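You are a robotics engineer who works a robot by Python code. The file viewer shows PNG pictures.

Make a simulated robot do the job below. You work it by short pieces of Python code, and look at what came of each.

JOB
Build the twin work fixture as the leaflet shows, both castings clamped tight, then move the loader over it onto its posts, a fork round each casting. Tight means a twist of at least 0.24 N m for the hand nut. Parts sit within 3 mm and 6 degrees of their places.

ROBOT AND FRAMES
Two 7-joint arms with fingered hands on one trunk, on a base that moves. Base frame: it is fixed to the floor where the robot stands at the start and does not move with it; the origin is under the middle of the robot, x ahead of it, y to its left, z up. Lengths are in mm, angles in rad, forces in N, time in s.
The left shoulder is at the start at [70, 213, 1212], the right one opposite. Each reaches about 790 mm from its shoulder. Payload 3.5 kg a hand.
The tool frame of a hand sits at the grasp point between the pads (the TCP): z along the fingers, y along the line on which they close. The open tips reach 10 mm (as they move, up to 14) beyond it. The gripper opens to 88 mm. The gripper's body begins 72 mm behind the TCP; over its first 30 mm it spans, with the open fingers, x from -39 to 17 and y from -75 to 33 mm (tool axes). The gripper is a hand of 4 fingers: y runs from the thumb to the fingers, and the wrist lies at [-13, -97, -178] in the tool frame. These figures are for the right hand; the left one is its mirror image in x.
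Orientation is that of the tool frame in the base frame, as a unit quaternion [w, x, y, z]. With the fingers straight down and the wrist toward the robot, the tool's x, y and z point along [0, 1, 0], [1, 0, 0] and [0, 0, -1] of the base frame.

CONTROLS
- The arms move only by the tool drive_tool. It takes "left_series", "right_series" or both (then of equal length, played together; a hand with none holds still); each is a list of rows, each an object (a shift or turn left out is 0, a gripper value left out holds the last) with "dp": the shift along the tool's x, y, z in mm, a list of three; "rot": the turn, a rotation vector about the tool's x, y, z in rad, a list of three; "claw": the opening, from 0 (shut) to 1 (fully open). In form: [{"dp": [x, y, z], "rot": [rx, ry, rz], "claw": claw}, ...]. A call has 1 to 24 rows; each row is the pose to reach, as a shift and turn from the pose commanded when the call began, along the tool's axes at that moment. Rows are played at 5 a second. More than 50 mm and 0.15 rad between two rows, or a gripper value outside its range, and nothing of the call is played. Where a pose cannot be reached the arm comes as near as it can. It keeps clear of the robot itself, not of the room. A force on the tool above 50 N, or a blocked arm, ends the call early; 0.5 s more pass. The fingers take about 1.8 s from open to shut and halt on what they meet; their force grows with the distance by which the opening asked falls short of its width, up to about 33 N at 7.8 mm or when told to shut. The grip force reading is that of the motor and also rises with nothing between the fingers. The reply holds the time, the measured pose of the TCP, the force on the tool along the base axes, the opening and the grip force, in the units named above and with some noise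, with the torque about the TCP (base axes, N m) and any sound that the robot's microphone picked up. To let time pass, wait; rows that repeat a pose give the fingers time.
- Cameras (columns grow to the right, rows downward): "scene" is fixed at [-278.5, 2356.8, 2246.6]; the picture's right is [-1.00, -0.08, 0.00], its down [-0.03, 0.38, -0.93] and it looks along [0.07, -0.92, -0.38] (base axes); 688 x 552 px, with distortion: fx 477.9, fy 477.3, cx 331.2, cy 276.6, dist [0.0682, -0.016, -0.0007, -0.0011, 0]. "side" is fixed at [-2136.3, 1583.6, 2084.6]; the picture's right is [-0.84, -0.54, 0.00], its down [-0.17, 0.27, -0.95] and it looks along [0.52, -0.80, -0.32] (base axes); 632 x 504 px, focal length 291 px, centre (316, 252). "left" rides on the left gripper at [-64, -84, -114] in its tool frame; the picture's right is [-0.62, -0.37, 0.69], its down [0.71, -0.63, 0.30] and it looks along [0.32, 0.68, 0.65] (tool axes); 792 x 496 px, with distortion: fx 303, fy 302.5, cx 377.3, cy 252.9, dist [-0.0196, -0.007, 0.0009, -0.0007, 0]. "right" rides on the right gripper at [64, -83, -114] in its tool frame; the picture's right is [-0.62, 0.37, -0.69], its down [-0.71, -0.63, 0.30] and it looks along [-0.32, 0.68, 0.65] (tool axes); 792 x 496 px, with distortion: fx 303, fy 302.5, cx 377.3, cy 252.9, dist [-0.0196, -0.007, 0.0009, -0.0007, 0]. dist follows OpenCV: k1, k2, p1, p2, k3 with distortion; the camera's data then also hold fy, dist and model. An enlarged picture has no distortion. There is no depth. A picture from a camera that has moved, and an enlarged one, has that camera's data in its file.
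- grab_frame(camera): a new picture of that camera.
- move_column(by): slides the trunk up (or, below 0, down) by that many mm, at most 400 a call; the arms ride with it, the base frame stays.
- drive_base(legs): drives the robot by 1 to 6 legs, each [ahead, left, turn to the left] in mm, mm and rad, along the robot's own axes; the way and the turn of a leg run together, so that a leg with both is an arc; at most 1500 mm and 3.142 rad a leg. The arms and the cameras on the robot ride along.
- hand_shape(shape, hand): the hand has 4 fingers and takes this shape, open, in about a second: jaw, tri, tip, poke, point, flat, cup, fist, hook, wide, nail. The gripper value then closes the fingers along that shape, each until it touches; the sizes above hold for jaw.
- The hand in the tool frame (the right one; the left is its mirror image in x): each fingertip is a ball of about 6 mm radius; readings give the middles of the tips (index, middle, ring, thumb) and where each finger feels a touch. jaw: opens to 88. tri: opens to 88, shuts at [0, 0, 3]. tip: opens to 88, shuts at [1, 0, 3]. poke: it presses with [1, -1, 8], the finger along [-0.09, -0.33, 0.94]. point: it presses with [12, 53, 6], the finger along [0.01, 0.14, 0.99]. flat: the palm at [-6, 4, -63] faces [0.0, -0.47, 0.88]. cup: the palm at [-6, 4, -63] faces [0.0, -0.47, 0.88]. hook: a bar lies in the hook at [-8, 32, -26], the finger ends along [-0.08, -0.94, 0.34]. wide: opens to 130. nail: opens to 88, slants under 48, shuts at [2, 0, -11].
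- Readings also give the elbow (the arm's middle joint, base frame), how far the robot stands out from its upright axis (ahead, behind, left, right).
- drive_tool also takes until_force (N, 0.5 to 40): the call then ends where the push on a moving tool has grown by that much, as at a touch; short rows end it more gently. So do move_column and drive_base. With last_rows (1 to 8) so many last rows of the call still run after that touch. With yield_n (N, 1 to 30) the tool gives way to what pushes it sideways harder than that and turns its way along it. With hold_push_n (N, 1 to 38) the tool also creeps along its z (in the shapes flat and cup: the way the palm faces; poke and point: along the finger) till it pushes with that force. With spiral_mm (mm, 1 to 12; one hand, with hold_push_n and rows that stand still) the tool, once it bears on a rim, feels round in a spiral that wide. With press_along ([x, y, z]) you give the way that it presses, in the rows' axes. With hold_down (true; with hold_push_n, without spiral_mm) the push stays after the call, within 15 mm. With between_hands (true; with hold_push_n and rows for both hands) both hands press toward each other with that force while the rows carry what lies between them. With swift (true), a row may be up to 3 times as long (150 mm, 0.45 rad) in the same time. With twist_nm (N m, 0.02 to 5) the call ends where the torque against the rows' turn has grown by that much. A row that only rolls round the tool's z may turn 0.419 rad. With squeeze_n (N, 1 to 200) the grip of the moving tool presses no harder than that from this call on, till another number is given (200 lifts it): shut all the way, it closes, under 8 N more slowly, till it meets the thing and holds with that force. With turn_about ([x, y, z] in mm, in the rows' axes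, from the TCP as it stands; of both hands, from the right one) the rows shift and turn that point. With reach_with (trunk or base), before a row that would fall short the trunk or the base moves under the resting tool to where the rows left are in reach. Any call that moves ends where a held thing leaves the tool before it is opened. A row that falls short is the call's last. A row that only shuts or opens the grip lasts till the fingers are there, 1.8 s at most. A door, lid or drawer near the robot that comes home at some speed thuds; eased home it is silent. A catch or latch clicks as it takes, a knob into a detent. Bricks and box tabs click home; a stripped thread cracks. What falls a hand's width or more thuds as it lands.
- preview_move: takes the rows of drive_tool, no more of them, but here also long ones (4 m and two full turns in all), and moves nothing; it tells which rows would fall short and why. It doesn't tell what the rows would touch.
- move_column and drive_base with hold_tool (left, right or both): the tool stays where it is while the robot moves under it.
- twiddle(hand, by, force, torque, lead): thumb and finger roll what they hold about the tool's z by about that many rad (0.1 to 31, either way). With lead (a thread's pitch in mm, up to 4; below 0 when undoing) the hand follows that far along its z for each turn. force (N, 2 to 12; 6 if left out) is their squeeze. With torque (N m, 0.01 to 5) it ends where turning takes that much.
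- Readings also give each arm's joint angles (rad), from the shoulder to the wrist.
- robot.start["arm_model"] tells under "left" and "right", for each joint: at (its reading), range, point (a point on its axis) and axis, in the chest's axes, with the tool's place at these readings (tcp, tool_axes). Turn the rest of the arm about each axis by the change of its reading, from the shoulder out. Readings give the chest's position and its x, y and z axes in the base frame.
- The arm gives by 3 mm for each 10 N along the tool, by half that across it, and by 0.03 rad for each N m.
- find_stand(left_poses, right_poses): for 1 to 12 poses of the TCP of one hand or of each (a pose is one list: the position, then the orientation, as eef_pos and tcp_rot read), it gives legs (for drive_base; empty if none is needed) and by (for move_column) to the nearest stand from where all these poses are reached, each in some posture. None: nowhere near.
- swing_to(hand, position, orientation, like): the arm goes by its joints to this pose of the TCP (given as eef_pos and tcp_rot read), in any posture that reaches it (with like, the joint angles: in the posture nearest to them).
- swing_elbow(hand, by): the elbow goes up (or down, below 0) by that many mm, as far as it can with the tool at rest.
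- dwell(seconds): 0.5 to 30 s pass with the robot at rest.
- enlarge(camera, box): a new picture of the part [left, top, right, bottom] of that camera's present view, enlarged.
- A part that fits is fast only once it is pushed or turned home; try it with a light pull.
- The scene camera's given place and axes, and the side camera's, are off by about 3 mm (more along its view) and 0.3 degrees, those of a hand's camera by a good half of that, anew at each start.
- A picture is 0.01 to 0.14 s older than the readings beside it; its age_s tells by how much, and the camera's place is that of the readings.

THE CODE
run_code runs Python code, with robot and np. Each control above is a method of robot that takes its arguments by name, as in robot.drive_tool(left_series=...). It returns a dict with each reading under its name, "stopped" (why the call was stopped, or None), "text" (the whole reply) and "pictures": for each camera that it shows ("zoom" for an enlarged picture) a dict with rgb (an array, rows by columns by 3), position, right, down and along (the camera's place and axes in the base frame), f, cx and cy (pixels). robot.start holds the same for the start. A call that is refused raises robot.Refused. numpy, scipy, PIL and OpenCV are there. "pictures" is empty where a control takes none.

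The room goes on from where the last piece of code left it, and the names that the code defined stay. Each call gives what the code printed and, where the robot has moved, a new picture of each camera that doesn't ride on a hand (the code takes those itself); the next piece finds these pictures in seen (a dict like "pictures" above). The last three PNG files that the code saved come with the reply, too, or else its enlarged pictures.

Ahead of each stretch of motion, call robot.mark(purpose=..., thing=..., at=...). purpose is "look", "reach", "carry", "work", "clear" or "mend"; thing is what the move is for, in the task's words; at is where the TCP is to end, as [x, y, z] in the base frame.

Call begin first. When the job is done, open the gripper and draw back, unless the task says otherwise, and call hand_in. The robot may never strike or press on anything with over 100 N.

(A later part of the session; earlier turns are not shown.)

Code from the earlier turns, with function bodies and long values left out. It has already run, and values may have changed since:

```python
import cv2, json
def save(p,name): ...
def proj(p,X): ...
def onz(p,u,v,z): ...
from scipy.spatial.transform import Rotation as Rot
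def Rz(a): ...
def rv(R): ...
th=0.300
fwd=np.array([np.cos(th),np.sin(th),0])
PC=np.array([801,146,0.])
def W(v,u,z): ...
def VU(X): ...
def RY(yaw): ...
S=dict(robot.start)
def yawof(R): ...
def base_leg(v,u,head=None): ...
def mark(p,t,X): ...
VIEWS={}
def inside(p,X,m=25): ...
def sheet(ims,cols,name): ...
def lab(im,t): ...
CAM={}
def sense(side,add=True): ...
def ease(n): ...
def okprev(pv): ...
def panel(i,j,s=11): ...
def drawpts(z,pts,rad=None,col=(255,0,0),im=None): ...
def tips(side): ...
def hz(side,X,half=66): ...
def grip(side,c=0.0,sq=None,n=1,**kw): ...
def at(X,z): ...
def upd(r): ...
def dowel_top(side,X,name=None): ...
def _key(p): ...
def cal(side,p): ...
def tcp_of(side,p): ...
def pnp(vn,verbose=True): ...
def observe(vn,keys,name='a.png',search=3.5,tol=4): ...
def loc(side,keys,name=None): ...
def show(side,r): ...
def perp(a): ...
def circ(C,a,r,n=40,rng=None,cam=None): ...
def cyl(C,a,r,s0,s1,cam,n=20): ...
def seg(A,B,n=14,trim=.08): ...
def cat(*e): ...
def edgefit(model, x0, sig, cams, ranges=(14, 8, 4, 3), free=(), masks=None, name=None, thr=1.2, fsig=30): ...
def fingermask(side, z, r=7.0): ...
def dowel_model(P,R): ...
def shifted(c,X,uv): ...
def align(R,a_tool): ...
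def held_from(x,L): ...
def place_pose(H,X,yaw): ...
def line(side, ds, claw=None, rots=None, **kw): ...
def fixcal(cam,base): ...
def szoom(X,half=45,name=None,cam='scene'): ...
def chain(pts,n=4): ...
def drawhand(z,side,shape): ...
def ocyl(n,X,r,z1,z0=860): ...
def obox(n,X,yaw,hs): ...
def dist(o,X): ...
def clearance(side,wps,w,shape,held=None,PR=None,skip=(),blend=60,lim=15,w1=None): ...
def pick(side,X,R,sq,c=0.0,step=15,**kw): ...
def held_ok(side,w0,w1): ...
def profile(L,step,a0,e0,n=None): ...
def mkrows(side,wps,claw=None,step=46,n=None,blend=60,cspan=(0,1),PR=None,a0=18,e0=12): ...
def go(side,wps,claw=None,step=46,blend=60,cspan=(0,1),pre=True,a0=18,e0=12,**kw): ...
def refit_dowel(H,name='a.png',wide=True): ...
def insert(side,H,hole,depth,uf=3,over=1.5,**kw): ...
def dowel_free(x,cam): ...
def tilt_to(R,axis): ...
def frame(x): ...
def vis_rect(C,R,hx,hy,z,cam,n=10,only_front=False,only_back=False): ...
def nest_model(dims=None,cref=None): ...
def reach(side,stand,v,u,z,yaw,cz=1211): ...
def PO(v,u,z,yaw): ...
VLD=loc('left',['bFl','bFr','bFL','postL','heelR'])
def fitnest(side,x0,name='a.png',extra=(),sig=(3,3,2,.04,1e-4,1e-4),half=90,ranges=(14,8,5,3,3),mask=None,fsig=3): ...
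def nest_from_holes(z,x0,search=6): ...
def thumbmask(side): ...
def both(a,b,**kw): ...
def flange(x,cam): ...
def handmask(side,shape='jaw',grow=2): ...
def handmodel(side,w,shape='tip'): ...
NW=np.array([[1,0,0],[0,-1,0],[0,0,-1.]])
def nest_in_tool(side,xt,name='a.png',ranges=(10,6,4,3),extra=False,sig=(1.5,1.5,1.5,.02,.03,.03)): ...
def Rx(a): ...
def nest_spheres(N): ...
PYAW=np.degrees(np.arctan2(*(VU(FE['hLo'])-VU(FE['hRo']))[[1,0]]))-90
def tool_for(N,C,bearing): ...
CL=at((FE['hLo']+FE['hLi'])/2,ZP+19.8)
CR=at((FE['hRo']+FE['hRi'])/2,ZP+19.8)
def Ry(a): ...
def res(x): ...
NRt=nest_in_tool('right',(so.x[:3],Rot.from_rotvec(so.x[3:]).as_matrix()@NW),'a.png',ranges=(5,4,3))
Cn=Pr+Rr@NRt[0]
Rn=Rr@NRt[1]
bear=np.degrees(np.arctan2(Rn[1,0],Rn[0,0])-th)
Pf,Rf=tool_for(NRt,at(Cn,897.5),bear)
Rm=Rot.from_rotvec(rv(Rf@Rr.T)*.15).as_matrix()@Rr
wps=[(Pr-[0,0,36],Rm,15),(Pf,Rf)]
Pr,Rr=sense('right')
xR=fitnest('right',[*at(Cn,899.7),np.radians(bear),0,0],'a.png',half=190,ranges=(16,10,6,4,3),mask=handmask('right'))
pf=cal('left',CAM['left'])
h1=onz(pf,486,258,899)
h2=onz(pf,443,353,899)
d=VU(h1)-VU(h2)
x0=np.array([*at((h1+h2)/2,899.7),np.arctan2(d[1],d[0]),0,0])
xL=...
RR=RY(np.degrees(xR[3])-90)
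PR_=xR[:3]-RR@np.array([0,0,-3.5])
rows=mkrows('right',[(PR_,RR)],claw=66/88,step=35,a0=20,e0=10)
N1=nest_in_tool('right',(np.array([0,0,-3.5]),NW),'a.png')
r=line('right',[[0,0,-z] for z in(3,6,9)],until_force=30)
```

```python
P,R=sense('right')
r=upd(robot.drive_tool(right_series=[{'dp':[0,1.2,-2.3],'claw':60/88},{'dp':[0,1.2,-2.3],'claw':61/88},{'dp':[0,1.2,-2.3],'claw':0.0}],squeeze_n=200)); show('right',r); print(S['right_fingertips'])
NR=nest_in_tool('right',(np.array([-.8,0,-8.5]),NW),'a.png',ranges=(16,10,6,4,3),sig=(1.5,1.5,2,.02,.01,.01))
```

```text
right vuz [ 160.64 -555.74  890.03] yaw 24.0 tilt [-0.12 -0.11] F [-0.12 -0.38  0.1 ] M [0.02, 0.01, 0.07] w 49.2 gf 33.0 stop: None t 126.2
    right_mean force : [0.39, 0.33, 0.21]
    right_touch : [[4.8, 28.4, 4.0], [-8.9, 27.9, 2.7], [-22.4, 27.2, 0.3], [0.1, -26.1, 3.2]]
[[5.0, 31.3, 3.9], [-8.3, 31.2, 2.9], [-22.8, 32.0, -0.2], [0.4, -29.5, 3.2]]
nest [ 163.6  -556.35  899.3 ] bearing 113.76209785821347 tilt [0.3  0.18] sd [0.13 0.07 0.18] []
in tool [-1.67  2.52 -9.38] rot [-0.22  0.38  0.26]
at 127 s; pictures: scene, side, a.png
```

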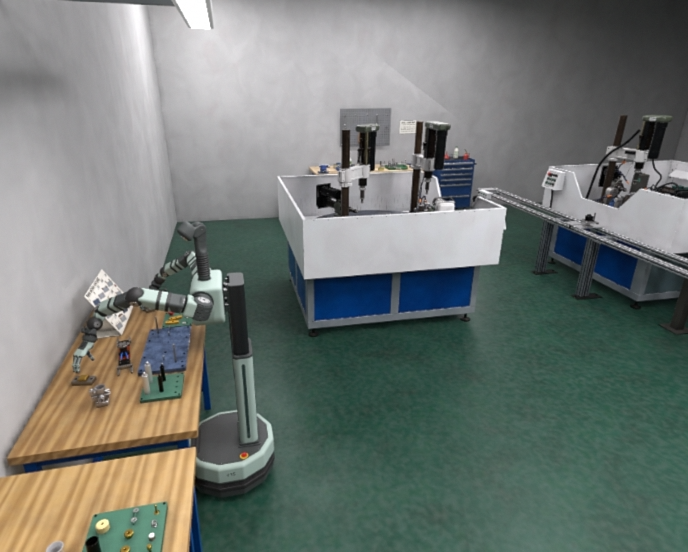

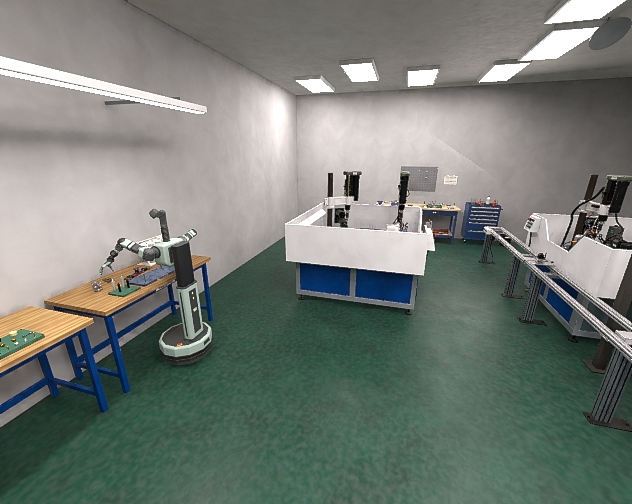

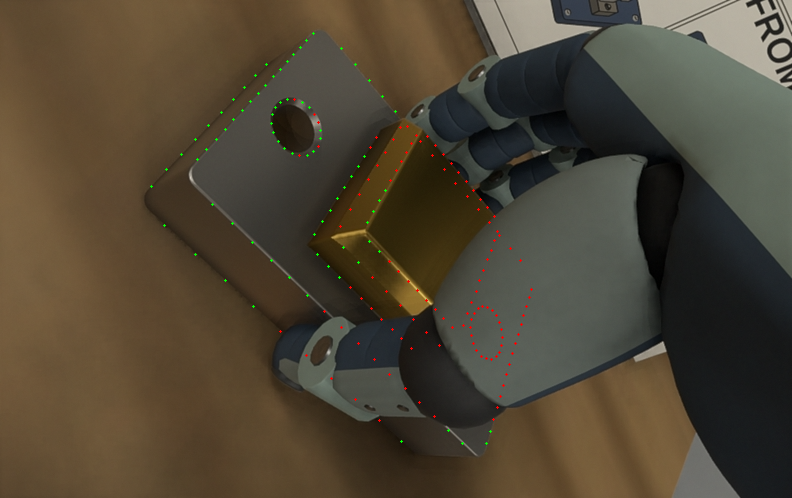

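```python
obox('trayR',W(-25,-355,882),-.55,(88,103,5)); obox('straps',W(-15,-352,890),0,(55,45,9)); ocyl('nutA',W(15,-435,0),17,908); ocyl('nutB',W(-75,-435,0),17,908)
PRf,RRf=tool_for(NR,CR,90+PYAW); Pr,Rr=sense('right')
wr=[(at(Pr,906),Rr,10),(W(165,-325,926),RRf)]
c=clearance('right',wr,54,'jaw',nest_spheres(NR),skip=('bench',)); assert c>6
mark('carry','nest',PRf)
r=go('right',wr,step=13,a0=2.5,e0=3); print(S['right_fingertips'])
NR=nest_in_tool('right',NR,'a.png',ranges=(16,10,6,4,3),sig=(1.5,1.5,2,.02,.03,.03))
```

```text
clearance {}
right vuz [ 166.35 -322.68  927.1 ] yaw -0.2 tilt [-0.   -0.09] F [-0.1   0.35 -8.  ] M [-0.02, 0.03, 0.01] w 38.5 gf 33.0 stop: None t 134.4
    right_touch : [[4.9, 26.3, 2.9], [-8.8, 27.0, 2.4], [-24.0, 28.1, -0.1], [-0.1, -26.8, 3.2]]
[[5.7, 29.4, 3.2], [-10.0, 29.9, 2.8], [-22.6, 29.3, -0.1], [0.4, -29.5, 3.2]]
nest [ 168.44 -322.33  935.12] bearing 88.90956880250927 tilt [-1.32  0.19] sd [0.14 0.05 0.17] []
in tool [ 0.44  2.13 -8.03] rot [ 0.56 -1.13  0.89]
at 135 s; pictures: scene, side, a.png
```

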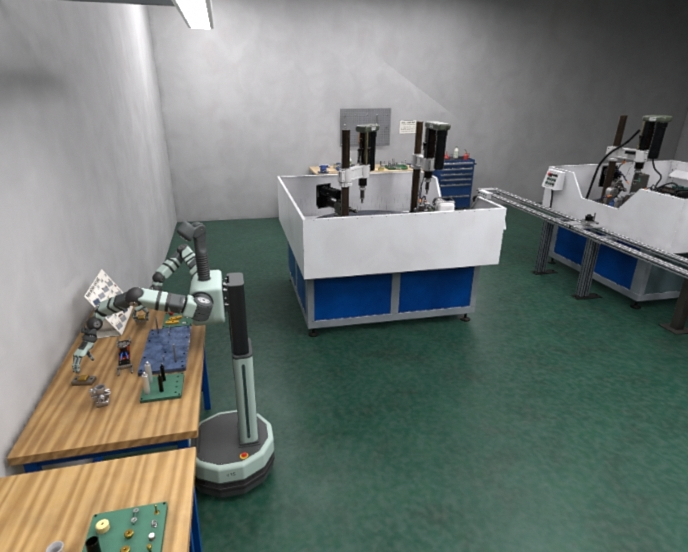

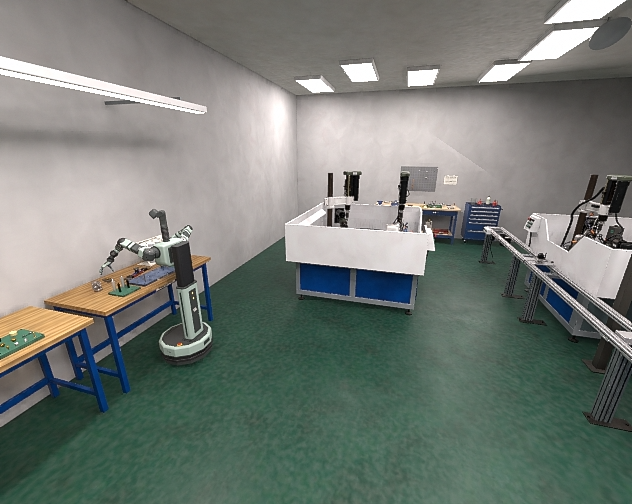

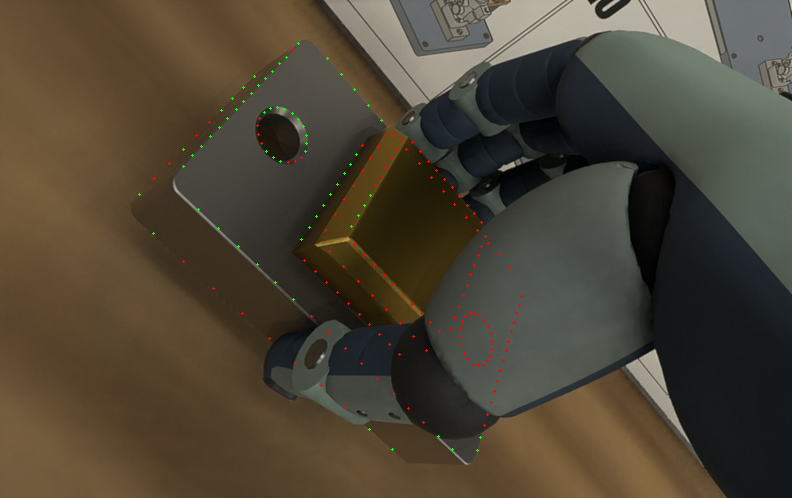

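```python
R0_=RY(np.degrees(xL[3])+90); RL=R0_@Rx(3)
P,R=sense('left'); wl=[(at(xL[:3],928),RL)]
pv=robot.preview_move(left_series=mkrows('left',wl+[(at(xL[:3],891),RL)])); print(pv['text'][:400]); assert okprev(pv)
mark('mend','nest',at(xL[:3],891))
r=go('left',wl,claw=70/88,step=35); print(S['left_joint angles'])
sense('left'); xL=fitnest('left',xL,'a.png',half=170,ranges=(14,8,5,3),mask=handmask('left'))
```

```text
every row is in reach
left fingertips at the last pose, as now bent (base frame): [[1083.0, 509.0, 885.0], [1069.0, 510.0, 885.0], [1055.0, 508.0, 888.0], [1089.0, 410.0, 892.0]]
left vuz [362.77 218.73 926.53] yaw 78.5 tilt [-0.6  -2.91] F [-0.07  0.13 -0.7 ] M [0.02, -0.04, -0.02] w 69.0 gf 0.0 stop: None t 139.7
[1.557, -0.265, -0.066, 0.386, 1.03, -0.941, 0.717]
nest [359.06 220.47 899.36] bearing -11.155471980711596 tilt [-0.  0.] sd [0.08 0.13 0.23] []
at 140 s; pictures: scene, side, a.png
```

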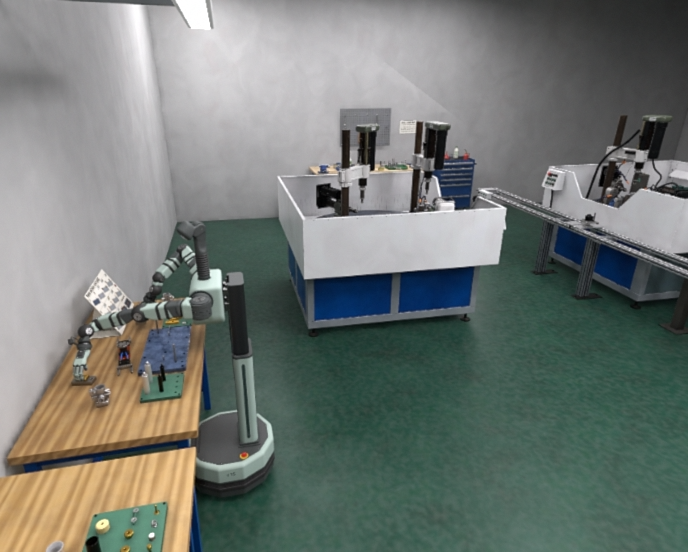

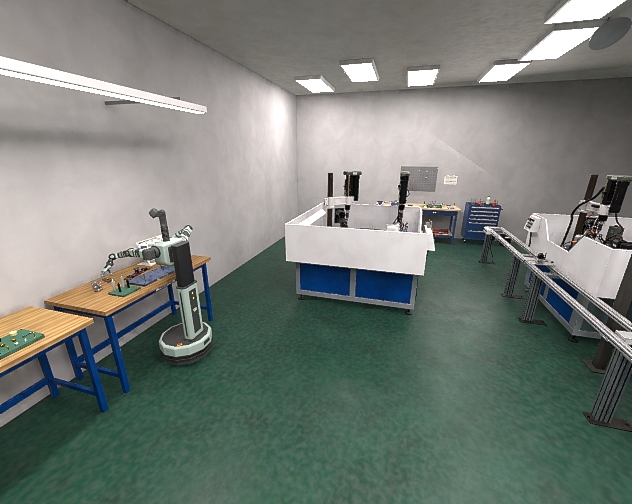

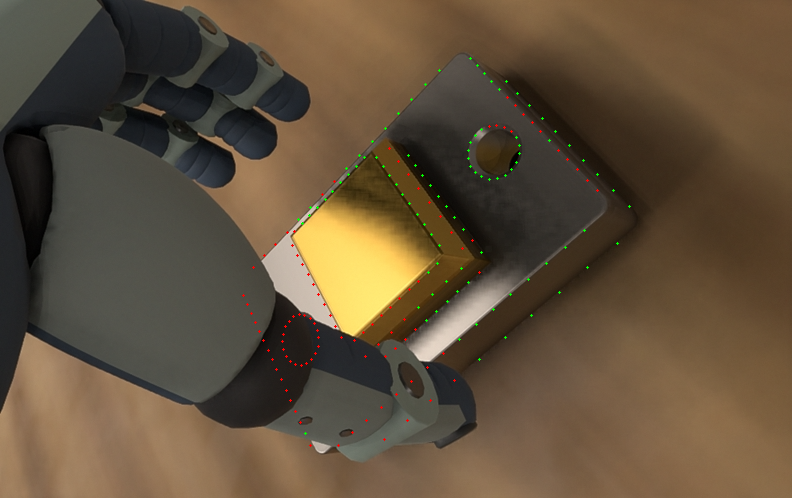

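```python
R0_=RY(np.degrees(xL[3])+90); RL=R0_@Rx(3)
PL=xL[:3]-R0_@np.array([1.0,0,-8.2])
rows=mkrows('left',[(PL,RL)],claw=62/88,step=14,e0=5); rows.append(dict(rows[-1],claw=0.0))
assert okprev(robot.preview_move(left_series=rows))
r=upd(robot.drive_tool(left_series=rows,squeeze_n=200)); show('left',r); print(S['left_fingertips'])
NL=nest_in_tool('left',(Rx(3).T@np.array([1,0,-8.2]),Rx(3).T@NW),'a.png')
mark('carry','nest',W(4,166,914))
r=line('left',[-fwd*z*.7+[0,0,z] for z in(1.5,4,7,10,12)]); print(S['left_fingertips'],S['left_joint angles'])
NL=nest_in_tool('left',NL,'a.png'); NR=nest_in_tool('right',NR,'b.png')
```

```text
left vuz [361.62 219.26 892.27] yaw 78.7 tilt [-0.73 -2.71] F [0.46 0.48 0.7 ] M [-0.01, -0.01, -0.13] w 41.1 gf 32.7 stop: None t 142.2
    left_touch : [[-4.0, 27.2, 2.8], [10.6, 27.4, 3.7], [22.3, 26.6, 0.0], [1.0, -27.0, 2.2]]
[[-3.9, 29.8, 2.9], [10.9, 30.2, 2.3], [22.7, 32.0, 0.3], [-0.2, -30.1, 2.6]]
nest [360.22 220.78 900.02] bearing -190.9719416162836 tilt [0.43 0.84] sd [0.07 0.11 0.18] []
in tool [ 1.69  0.84 -7.79] rot [-3.31  0.59 -0.33]
left vuz [351.45 217.95 903.77] yaw 79.0 tilt [-0.66 -3.01] F [ 0.05  0.51 -9.1 ] M [0.01, 0.01, -0.04] w 38.5 gf 33.0 stop: None t 144.3
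    left_touch : [[-4.7, 27.2, 2.6], [8.9, 26.8, 3.4], [23.2, 26.1, 1.6], [-1.7, -27.3, 3.1]]
[[-4.8, 29.8, 3.0], [9.0, 29.8, 2.9], [23.0, 29.5, -0.4], [-0.5, -29.9, 3.3]] [1.515, -0.25, 0.087, 0.354, 1.157, -0.798, 0.62]
nest [350.77 219.   910.75] bearing -189.78087297898068 tilt [-0.69 -0.28] sd [0.07 0.11 0.18] []
in tool [ 0.88  0.53 -7.01] rot [-2.36 -0.3  -1.17]
nest [ 168.57 -322.1   934.77] bearing 88.11916849037895 tilt [-0.24 -0.56] sd [0.14 0.05 0.19] []
in tool [ 0.28  1.67 -8.01] rot [-0.51 -0.29  1.69]
at 144 s; pictures: scene, side, a.png, b.png
```

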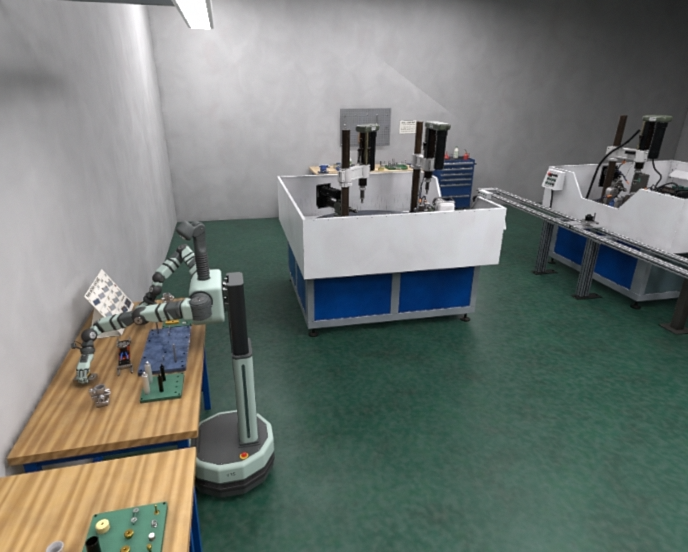

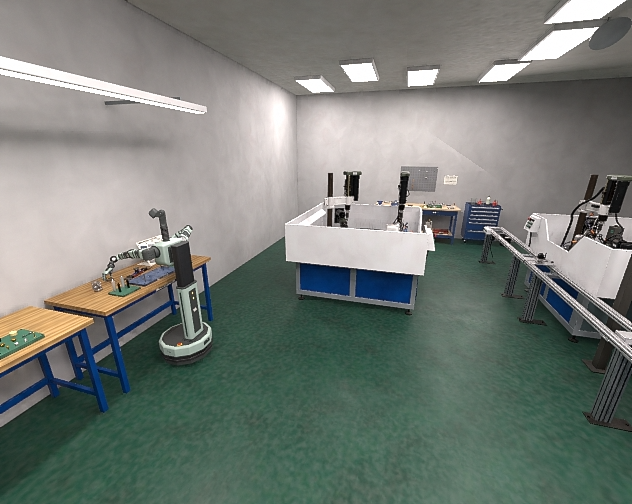

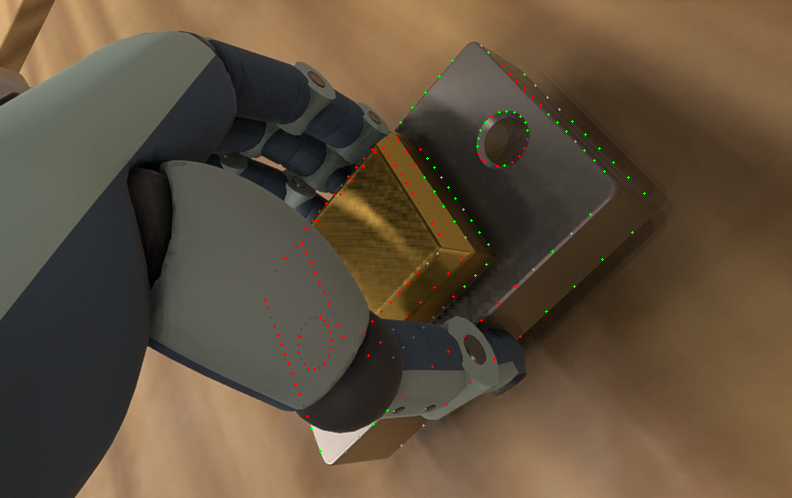

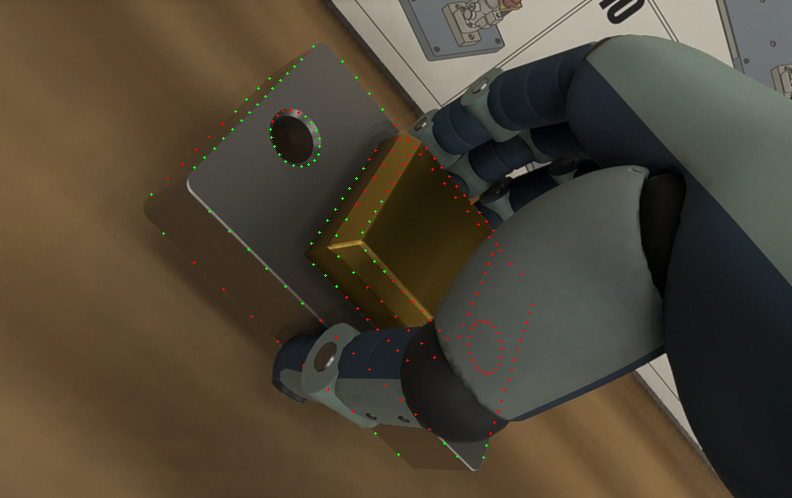

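```python
PLf,RLf=tool_for(NL,CL,90+PYAW); Pl,Rl=sense('left')
R1_=Rz(np.radians(25-yawof(Rl)))@Rl
wl=[(W(305,215,906),R1_)]
c=clearance('left',wl,54,'jaw',nest_spheres(NL),skip=('bench',)); assert c>6
r=go('left',wl,step=18,a0=5,e0=6); print(S['left_fingertips'],S['left_joint angles'])
NL=nest_in_tool('left',NL,'a.png',ranges=(16,10,6,4,3),sig=(1.5,1.5,2,.02,.03,.03)); print(S['right_touch'])
```

```text
clearance {'loader': (-4.1, '89%', [0, -32, 2])}
Traceback (most recent call last):
  File "code84", line 5, in <module>
    c=clearance('left',wl,54,'jaw',nest_spheres(NL),skip=('bench',)); assert c>6
                                                                             ^^^
AssertionError
at 144 s; pictures: none, as the robot has not moved
```

```python
pf=cal('left',VIEWS[VLD]['full']); tp=np.array([VU(onz(pf,u,v,892)) for u,v in[(466,408),(418,385),(534,54),(487,74)]]); print(tp)
cen=tp.mean(0); d=tp[:2].mean(0)-tp[2:].mean(0); ly=np.degrees(np.arctan2(d[1],d[0]))-90; print(cen,ly)
obox('loader',W(cen[0],cen[1],892),ly,(37,203,16)); ocyl('flange',W(cen[0],cen[1],0),30,950)
c=clearance('left',wl,54,'jaw',nest_spheres(NL),skip=('bench',)); assert c>6
r=go('left',wl,step=18,a0=5,e0=6); print(S['left_fingertips'],S['left_joint angles'])
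NL=nest_in_tool('left',NL,'a.png',ranges=(16,10,6,4,3),sig=(1.5,1.5,2,.02,.03,.03)); print(S['right_touch'])
```

```text
[[ 146.38  188.65  892.  ]
 [ 202.26  198.66  892.  ]
 [ 218.04 -195.25  892.  ]
 [ 274.48 -182.49  892.  ]]
[210.29   2.39 892.  ] 10.651508707010493
clearance {}
left vuz [307.3  216.26 906.92] yaw 25.2 tilt [-2.8  -0.96] F [ 0.23 -0.6  -9.1 ] M [0.0, 0.01, 0.0] w 37.9 gf 32.7 stop: None t 149.3
    left_touch : [[-5.4, 26.1, 3.1], [9.2, 27.9, 3.6], [23.3, 27.1, 0.6], [0.4, -26.4, 2.8]]
[[-5.4, 28.5, 3.8], [9.0, 29.8, 2.9], [23.0, 29.5, -0.4], [-0.3, -30.0, 2.7]] [1.929, 0.337, 0.66, 1.543, 0.827, 0.239, 0.059]
nest [307.3  217.77 913.84] bearing 115.5917553770082 tilt [-0.78  0.88] sd [0.08 0.12 0.19] []
in tool [ 1.4   0.29 -6.93] rot [-1.77 -0.3  -0.39]
[[5.1, 28.1, 3.0], [-9.4, 27.5, 3.7], [-23.0, 27.0, -0.7], [1.3, -26.0, 2.9]]
at 149 s; pictures: scene, side, a.png
```

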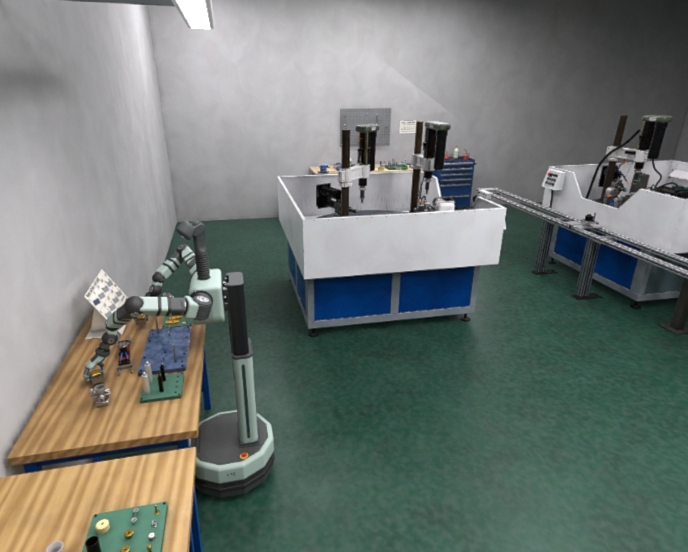

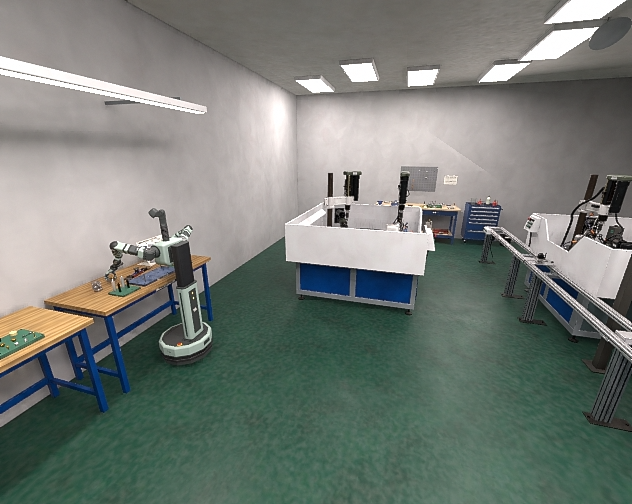

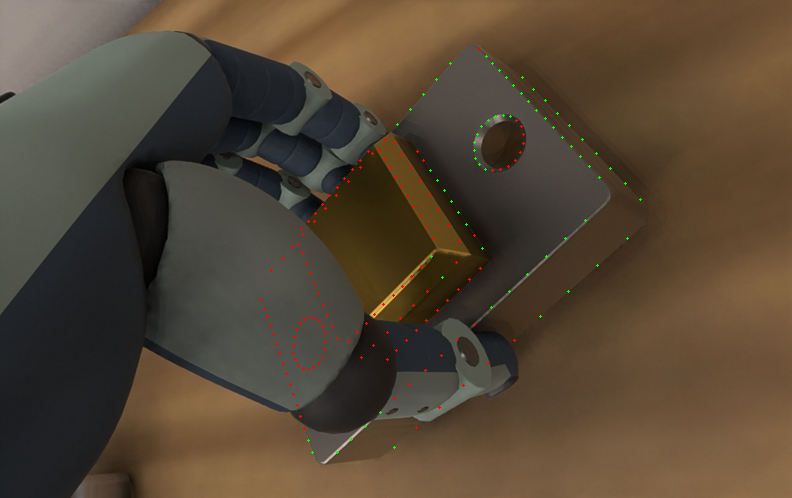

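```python
PLf,RLf=tool_for(NL,CL,90+PYAW); Pl,Rl=sense('left')
Rm=Rz(np.radians(14-yawof(Rl)))@Rl
wl=[(W(270,200,934),Rm,30),(W(182,170,950),RLf)]
c=clearance('left',wl,54,'jaw',nest_spheres(NL),skip=('bench',)); 
sh=W(-450,0,0)-W(-286.3,4.5,0); Pr,Rr=sense('right')
c2=clearance('left',[(wl[-1][0]+sh,RLf)],54,'jaw',nest_spheres(NL),PR=wl[-1][:2],lim=25); c3=clearance('right',[(Pr+sh,Rr)],54,'jaw',nest_spheres(NR),lim=25)
assert min(c,c2,c3)>6
r=go('left',wl,step=13,a0=4,e0=4); assert r['stopped'] is None
NL=nest_in_tool('left',NL,None,ranges=(16,10,6,4,3),sig=(1.5,1.5,2,.02,.03,.03)); assert NL[0][2]<-5
r=upd(robot.drive_base(legs=[base_leg(-450,0,0.295)],until_force=15)); show('left',r); show('right',r); print(VU(S['robot x, y, heading'][:2]+[0]))
NL=nest_in_tool('left',NL,'a.png'); NR=nest_in_tool('right',NR,'b.png'); sheet([CAM['left']['rgb'],CAM['right']['rgb']],2,'c.png')
```

```text
clearance {}
clearance {'d1': (10.4, '97%', 'held'), 'd2': (10.4, '97%', 'held')}
clearance {'straps': (16.2, '100%', 'held')}
left vuz [178.56 169.72 950.19] yaw -1.2 tilt [-1.86  0.08] F [-0.04  0.54 -9.6 ] M [-0.01, -0.04, -0.01] w 37.9 gf 33.0 stop: None t 152.6
    left_touch : [[-5.3, 26.7, 3.7], [8.3, 26.9, 3.7], [23.3, 27.0, 0.3], [-0.5, -27.3, 3.9]]
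nest [179.28 171.05 956.55] bearing 89.39164769917733 tilt [0.25 0.1 ] sd [0.1  0.08 0.16] []
in tool [ 1.34  0.48 -6.38] rot [-1.84  0.22 -0.63]
left vuz [ 13.63 165.41 950.3 ] yaw -1.3 tilt [-1.67  0.11] F [ 0.32  0.01 -9.1 ] M [-0.01, -0.05, 0.0] w 37.9 gf 33.1 stop: None t 156.3
    left_touch : [[-5.6, 27.1, 3.1], [8.8, 26.9, 4.5], [23.1, 26.8, -1.5], [-0.2, -26.9, 3.2]]
right vuz [   0.57 -327.07  926.14] yaw -0.3 tilt [-0.16 -0.24] F [-0.57 -0.14 -9.9 ] M [0.0, 0.0, -0.01] w 38.3 gf 32.5 stop: None t 156.3
    right_touch : [[4.7, 28.3, 3.4], [-8.4, 27.0, 2.8], [-23.3, 26.5, 0.4], [1.2, -27.3, 3.4]]
[-452.66   -4.53    0.  ]
nest [ 14.57 166.79 956.23] bearing 89.1530060249928 tilt [ 0.07 -0.38] sd [0.12 0.09 0.23] []
in tool [ 1.4   0.73 -5.95] rot [-2.05 -0.13 -0.43]
nest [   2.23 -326.84  933.85] bearing 88.1916062052853 tilt [-1.09 -0.5 ] sd [0.16 0.04 0.24] []
in tool [ 0.2   1.64 -7.71] rot [-0.33 -0.95  1.5 ]
at 156 s; pictures: scene, side, a.png, b.png, c.png
```

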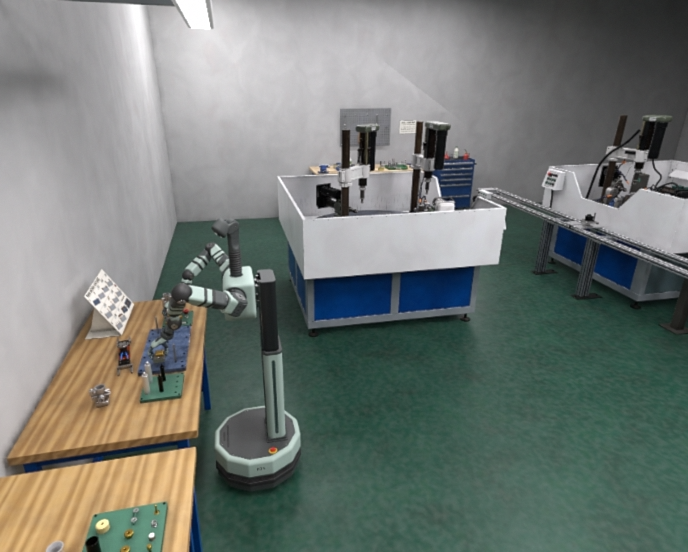

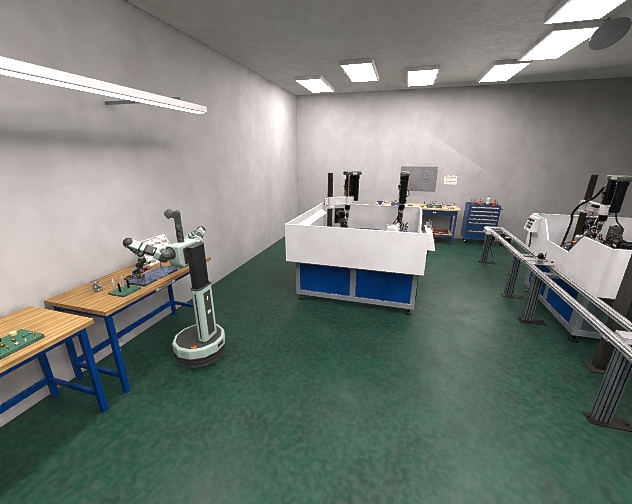

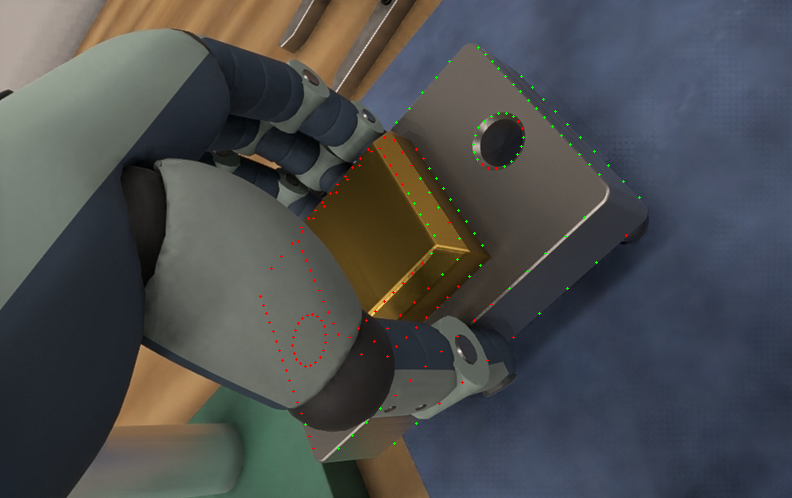

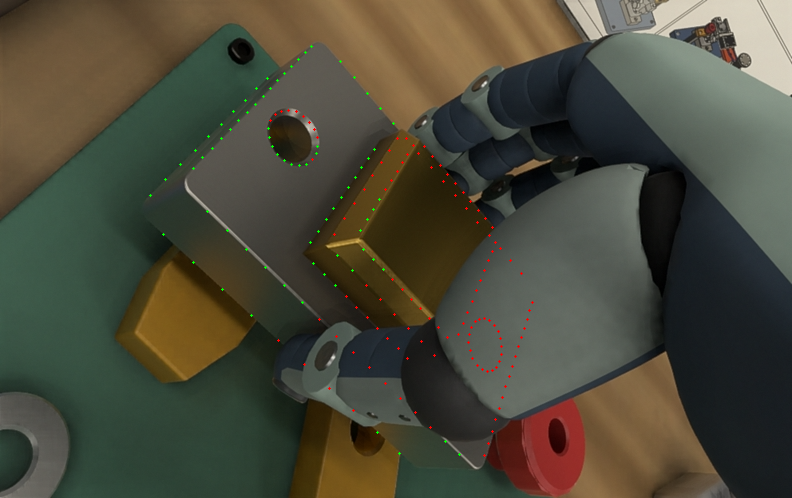

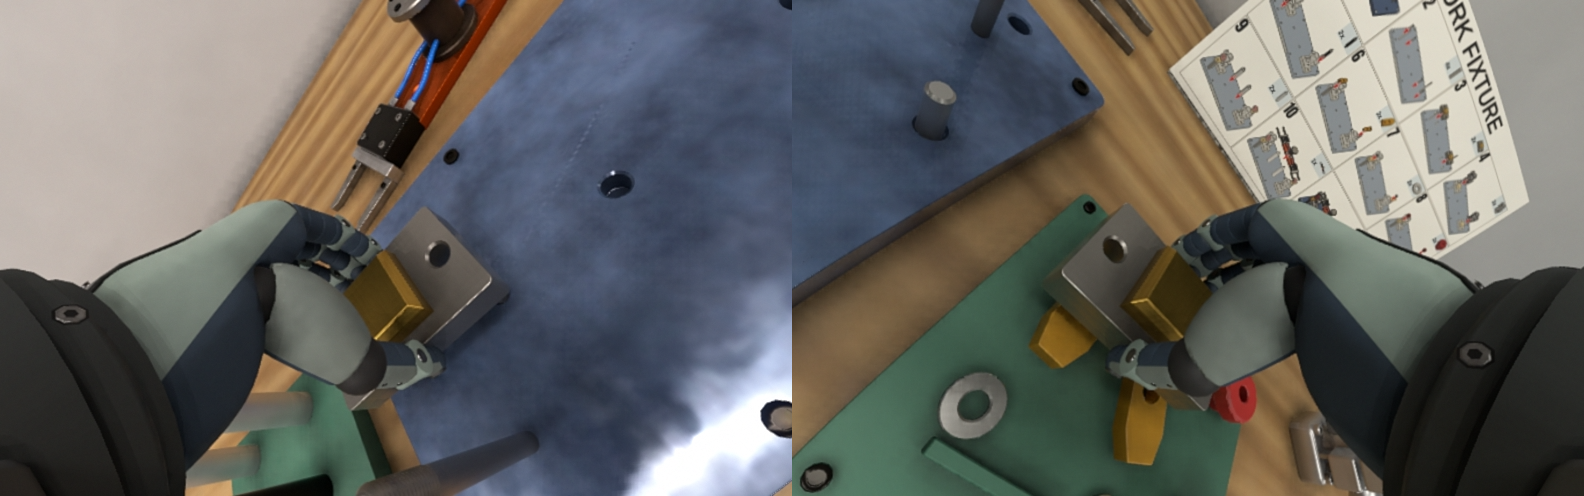

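```python
vn=loc('left',['postL','bFl','bNl','postR'],'b.png')
NL=nest_in_tool('left',NL,'a.png',extra=True,ranges=(5,4,3))
PLf,RLf=tool_for(NL,CL,90+PYAW); Pl,Rl=sense('left'); print('final',VU(PLf),yawof(RLf))
clearance('left',[(PLf+[0,0,28],RLf,3),(PLf,RLf)],54,'jaw',skip=('plate',)); clearance('left',[(PLf+[0,0,40],RLf)],63,'jaw',PR=(PLf,RLf),skip=('plate',))
r=go('left',[(PLf+[0,0,28.5],RLf)],step=6,a0=4,e0=3)
vn=loc('left',['postL','bFl','bNl','postR'],'b.png')
NL=nest_in_tool('left',NL,'a.png',extra=True,ranges=(5,4,3)); print('target',VU(CL),90+PYAW)
_=szoom(CL+[0,0,20],20,'c.png','side')
```

```text
L41 corr [-0.22  0.05 -0.21  0.59 -0.06  0.21] {'postL': 0.06, 'bFl': 0.07, 'bNl': 0.05}
nest [ 14.26 166.4  956.05] bearing 89.10046080648108 tilt [ 0.41 -0.42] sd [0.11 0.09 0.2 ] [2.34 1.34]
in tool [ 1.34  0.5  -6.31] rot [-2.19  0.2  -0.36]
final [  3.4  165.67 915.8 ] -0.9096320252235948
clearance {'studL': (1.3, '100%', [7, -67, -99])}
clearance {'studL': (1.3, '0%', [7, -67, -99])}
left vuz [  3.95 164.22 945.51] yaw -0.6 tilt [-2.04 -0.33] F [ 0.67 -0.21 -8.7 ] M [-0.02, 0.04, -0.04] w 37.9 gf 32.8 stop: None t 157.6
    left_touch : [[-5.3, 27.4, 3.3], [8.6, 27.1, 4.0], [23.1, 26.9, -0.1], [0.2, -26.5, 2.5]]
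L42 corr [0.25 0.24 0.91 0.42 2.47 0.31] {'postL': 0.08, 'bFl': 0.05, 'bNl': 0.11}
nest [  2.9  167.11 950.89] bearing 89.51207181152267 tilt [-0.04 -0.31] sd [0.1  0.08 0.18] [ 2.82 -3.02]
in tool [ 1.27  0.21 -6.6 ] rot [-2.34  0.21 -0.2 ]
target [  4.16 167.02 922.08] 89.45800905566568
at 158 s; pictures: scene, side, b.png, a.png, c.png
```

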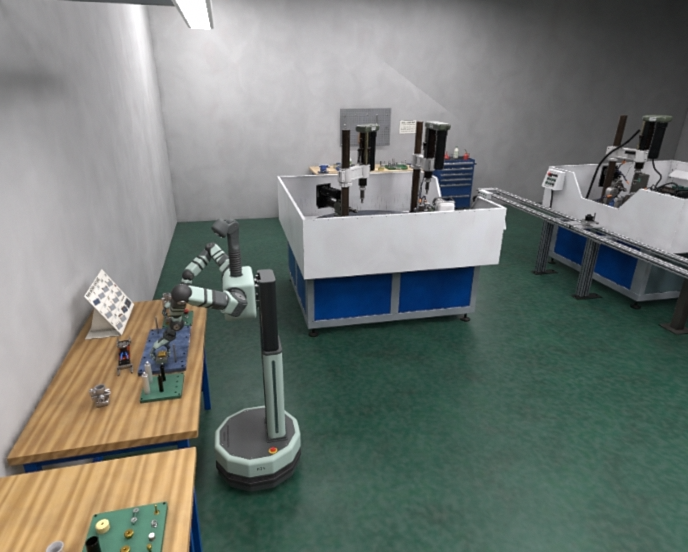

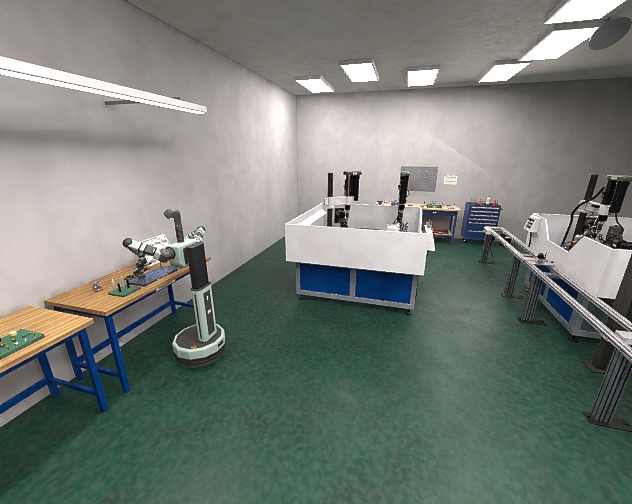

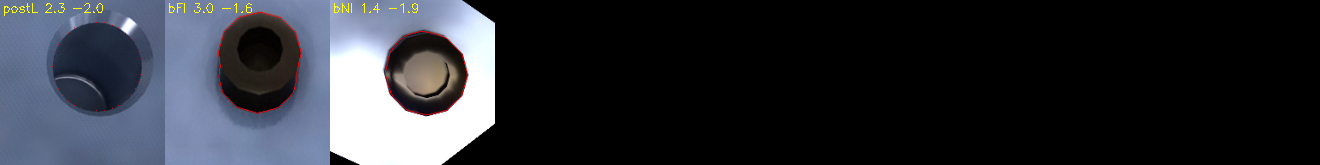

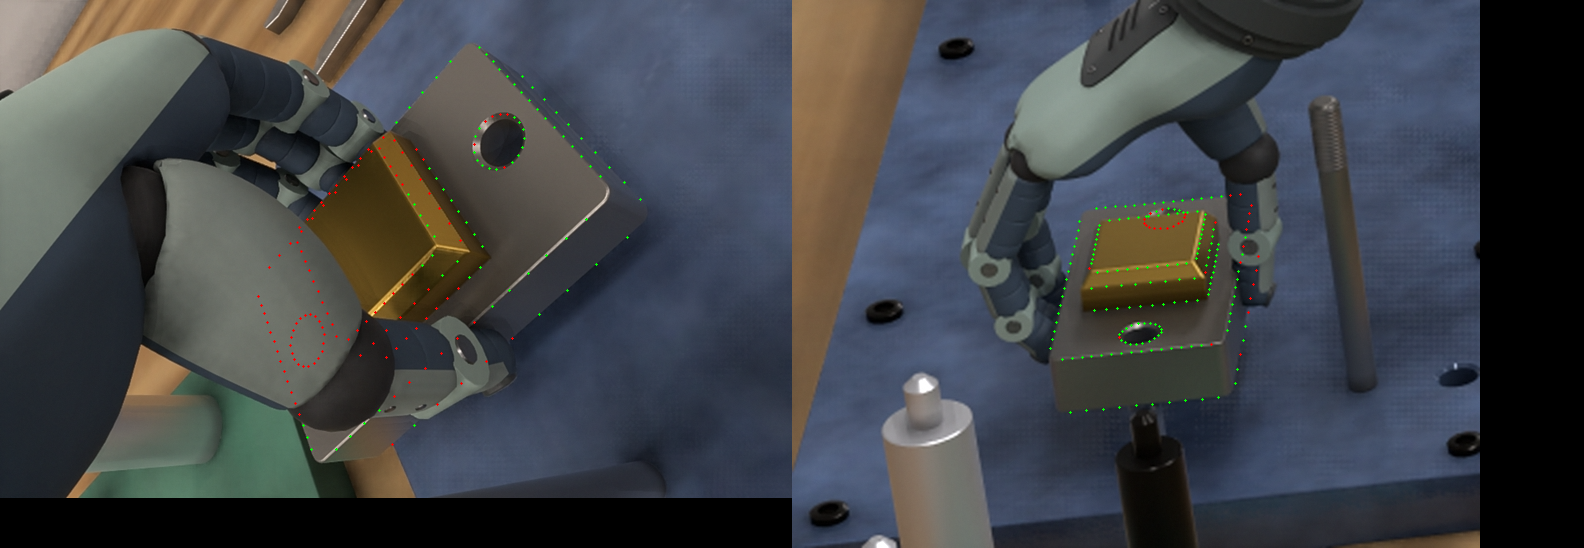

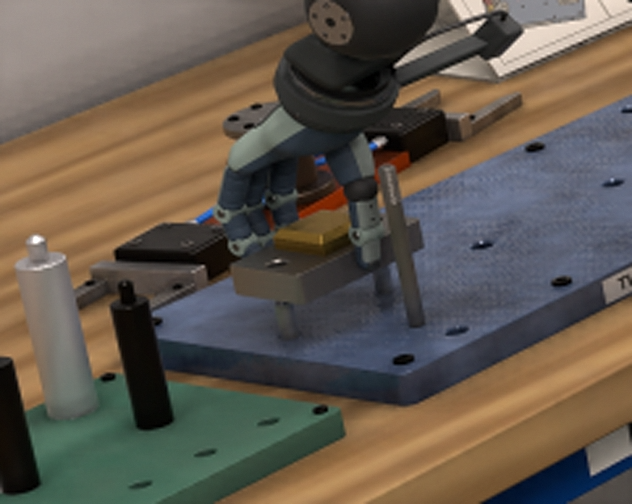

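```python
def setdown(side,N,C,bearing,over=2.5,uf=6,first=1.5,stp=4,**kw):
    Pf,Rf=tool_for(N,C,bearing); P,R=sense(side); d=Pf-P; w=rv(Rf@R.T); tot=-d[2]+over; d[2]=0
    zs=[first]+list(np.linspace(first+2.5,tot,int(tot/stp)+1)); print('shift',VU(d+PC),'rot',np.degrees(w),'down',tot-over)
    return line(side,[d-[0,0,z] for z in zs],rots=[w]*len(zs),until_force=uf,**kw)
r=setdown('left',NL,CL,90+PYAW,uf=7)
vn=loc('left',['postL','bFl','bNl','postR'])
NL2=nest_in_tool('left',NL,'a.png',extra=True,ranges=(8,5,4,3)); print('target',VU(CL),90+PYAW)
_=szoom(CL+[0,0,30],20,'c.png','side')
```

```text
shift [ 1.22 -0.07  0.  ] rot [ 0.04  0.31 -0.05] down 28.809861019449045
left vuz [  5.14 164.92 914.77] yaw -0.9 tilt [-2.66 -0.21] F [-0.68  0.52 -4.8 ] M [0.04, -0.01, -0.07] w 37.8 gf 32.9 stop: None t 159.8
    left_touch : [[-4.6, 27.2, 2.9], [8.1, 27.3, 3.0], [22.4, 26.0, 0.4], [0.1, -27.0, 2.4]]
L43 corr [-0.32 -0.13  0.05 -0.17  1.21  0.11] {'postL': 0.03, 'bFl': 0.03}
nest [  4.93 166.57 921.17] bearing 90.66043146862599 tilt [0.06 0.02] sd [0.11 0.09 0.19] [ 3.91 -3.68]
in tool [ 0.57  0.13 -6.71] rot [-2.67  0.27 -1.5 ]
target [  4.16 167.02 922.08] 89.45800905566568
at 160 s; pictures: scene, side, a.png, c.png
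```

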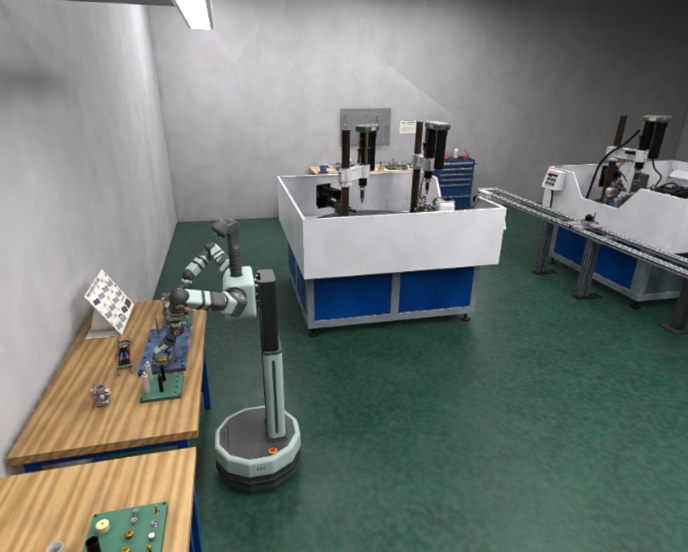

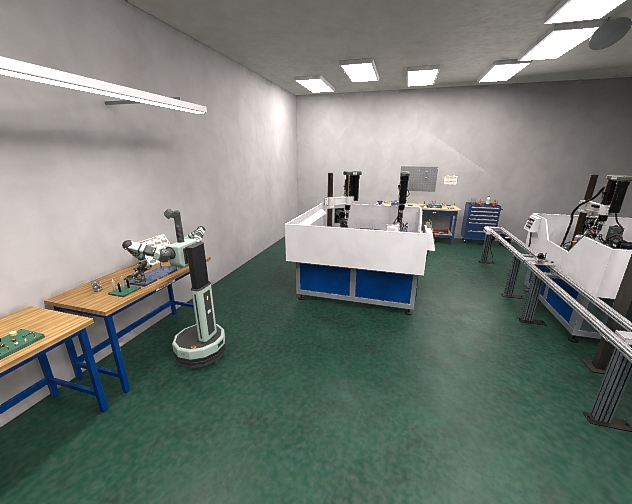

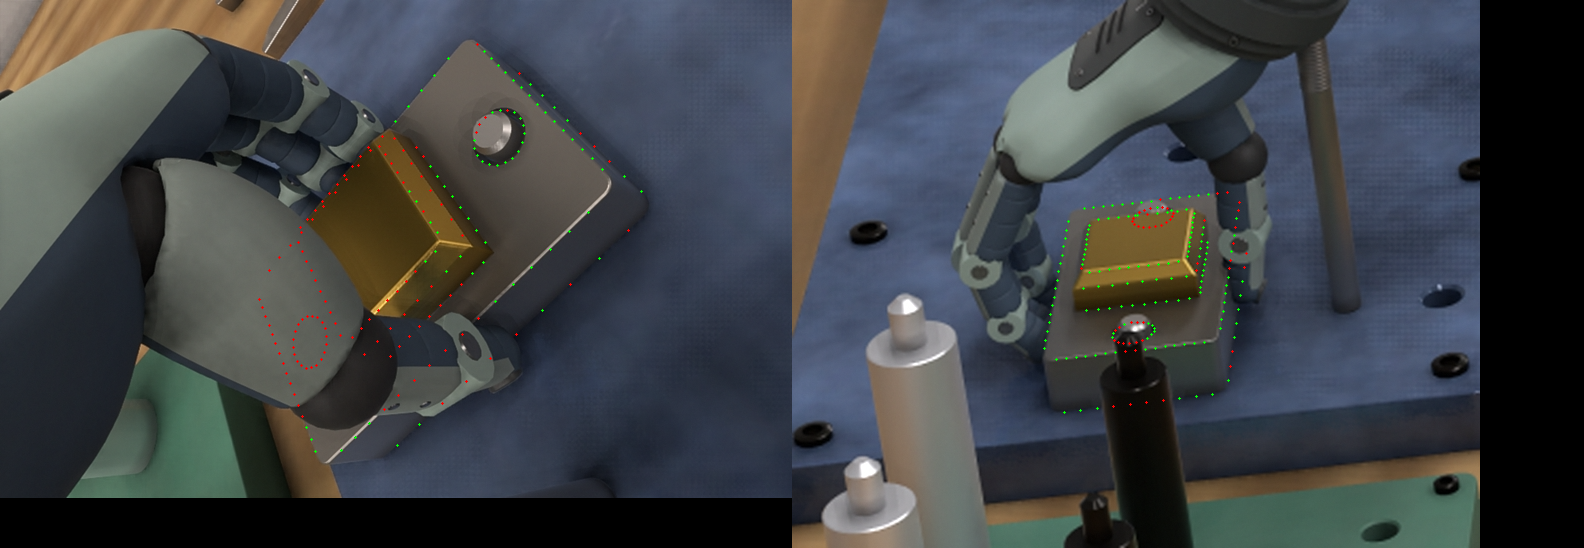

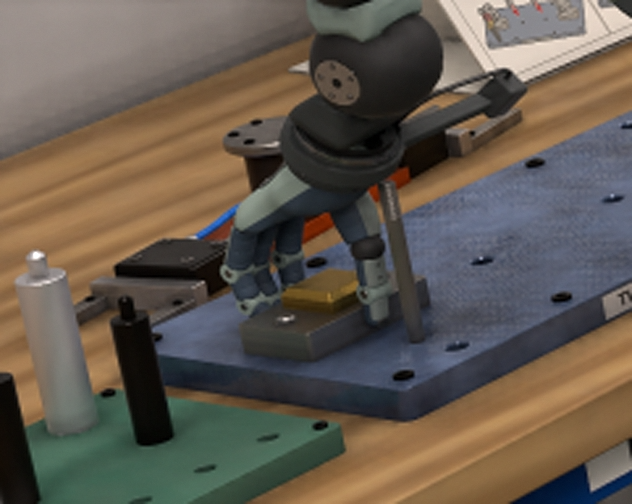

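```python
cLs=szoom(W(235,420,925),20); cLd=szoom(W(235,420,925),20,cam='side'); cRs=szoom(W(45,-570,925),20); cRd=szoom(W(45,-570,925),20,cam='side')
def crop(z,X,h=150,k=2.6,a=1.3):
    u,v=proj(z,X)[0].astype(int); im=cv2.resize(np.pad(z['rgb'],((h,h),(h,h),(0,0)))[v:v+2*h,u:u+2*h],None,fx=k,fy=k,interpolation=cv2.INTER_CUBIC); return cv2.convertScaleAbs(im,alpha=a)
sheet([cLs['rgb'],cLd['rgb'],cRs['rgb'],cRd['rgb']],2,'a.png')
ims=[]
for vn in VIEWS:
    V=VIEWS[vn]; pf=cal(V['side'],V['full'])
    for nm,X in(('L',W(235,420,925)),('R',W(45,-570,925))):
        if inside(pf,X,15) and np.linalg.norm(X-pf['position'])<620: ims.append(lab(crop(pf,X,50,2.6),vn+nm))
sheet(ims,6,'b.png')
```

```text
at 160 s; pictures: a.png, b.png
```

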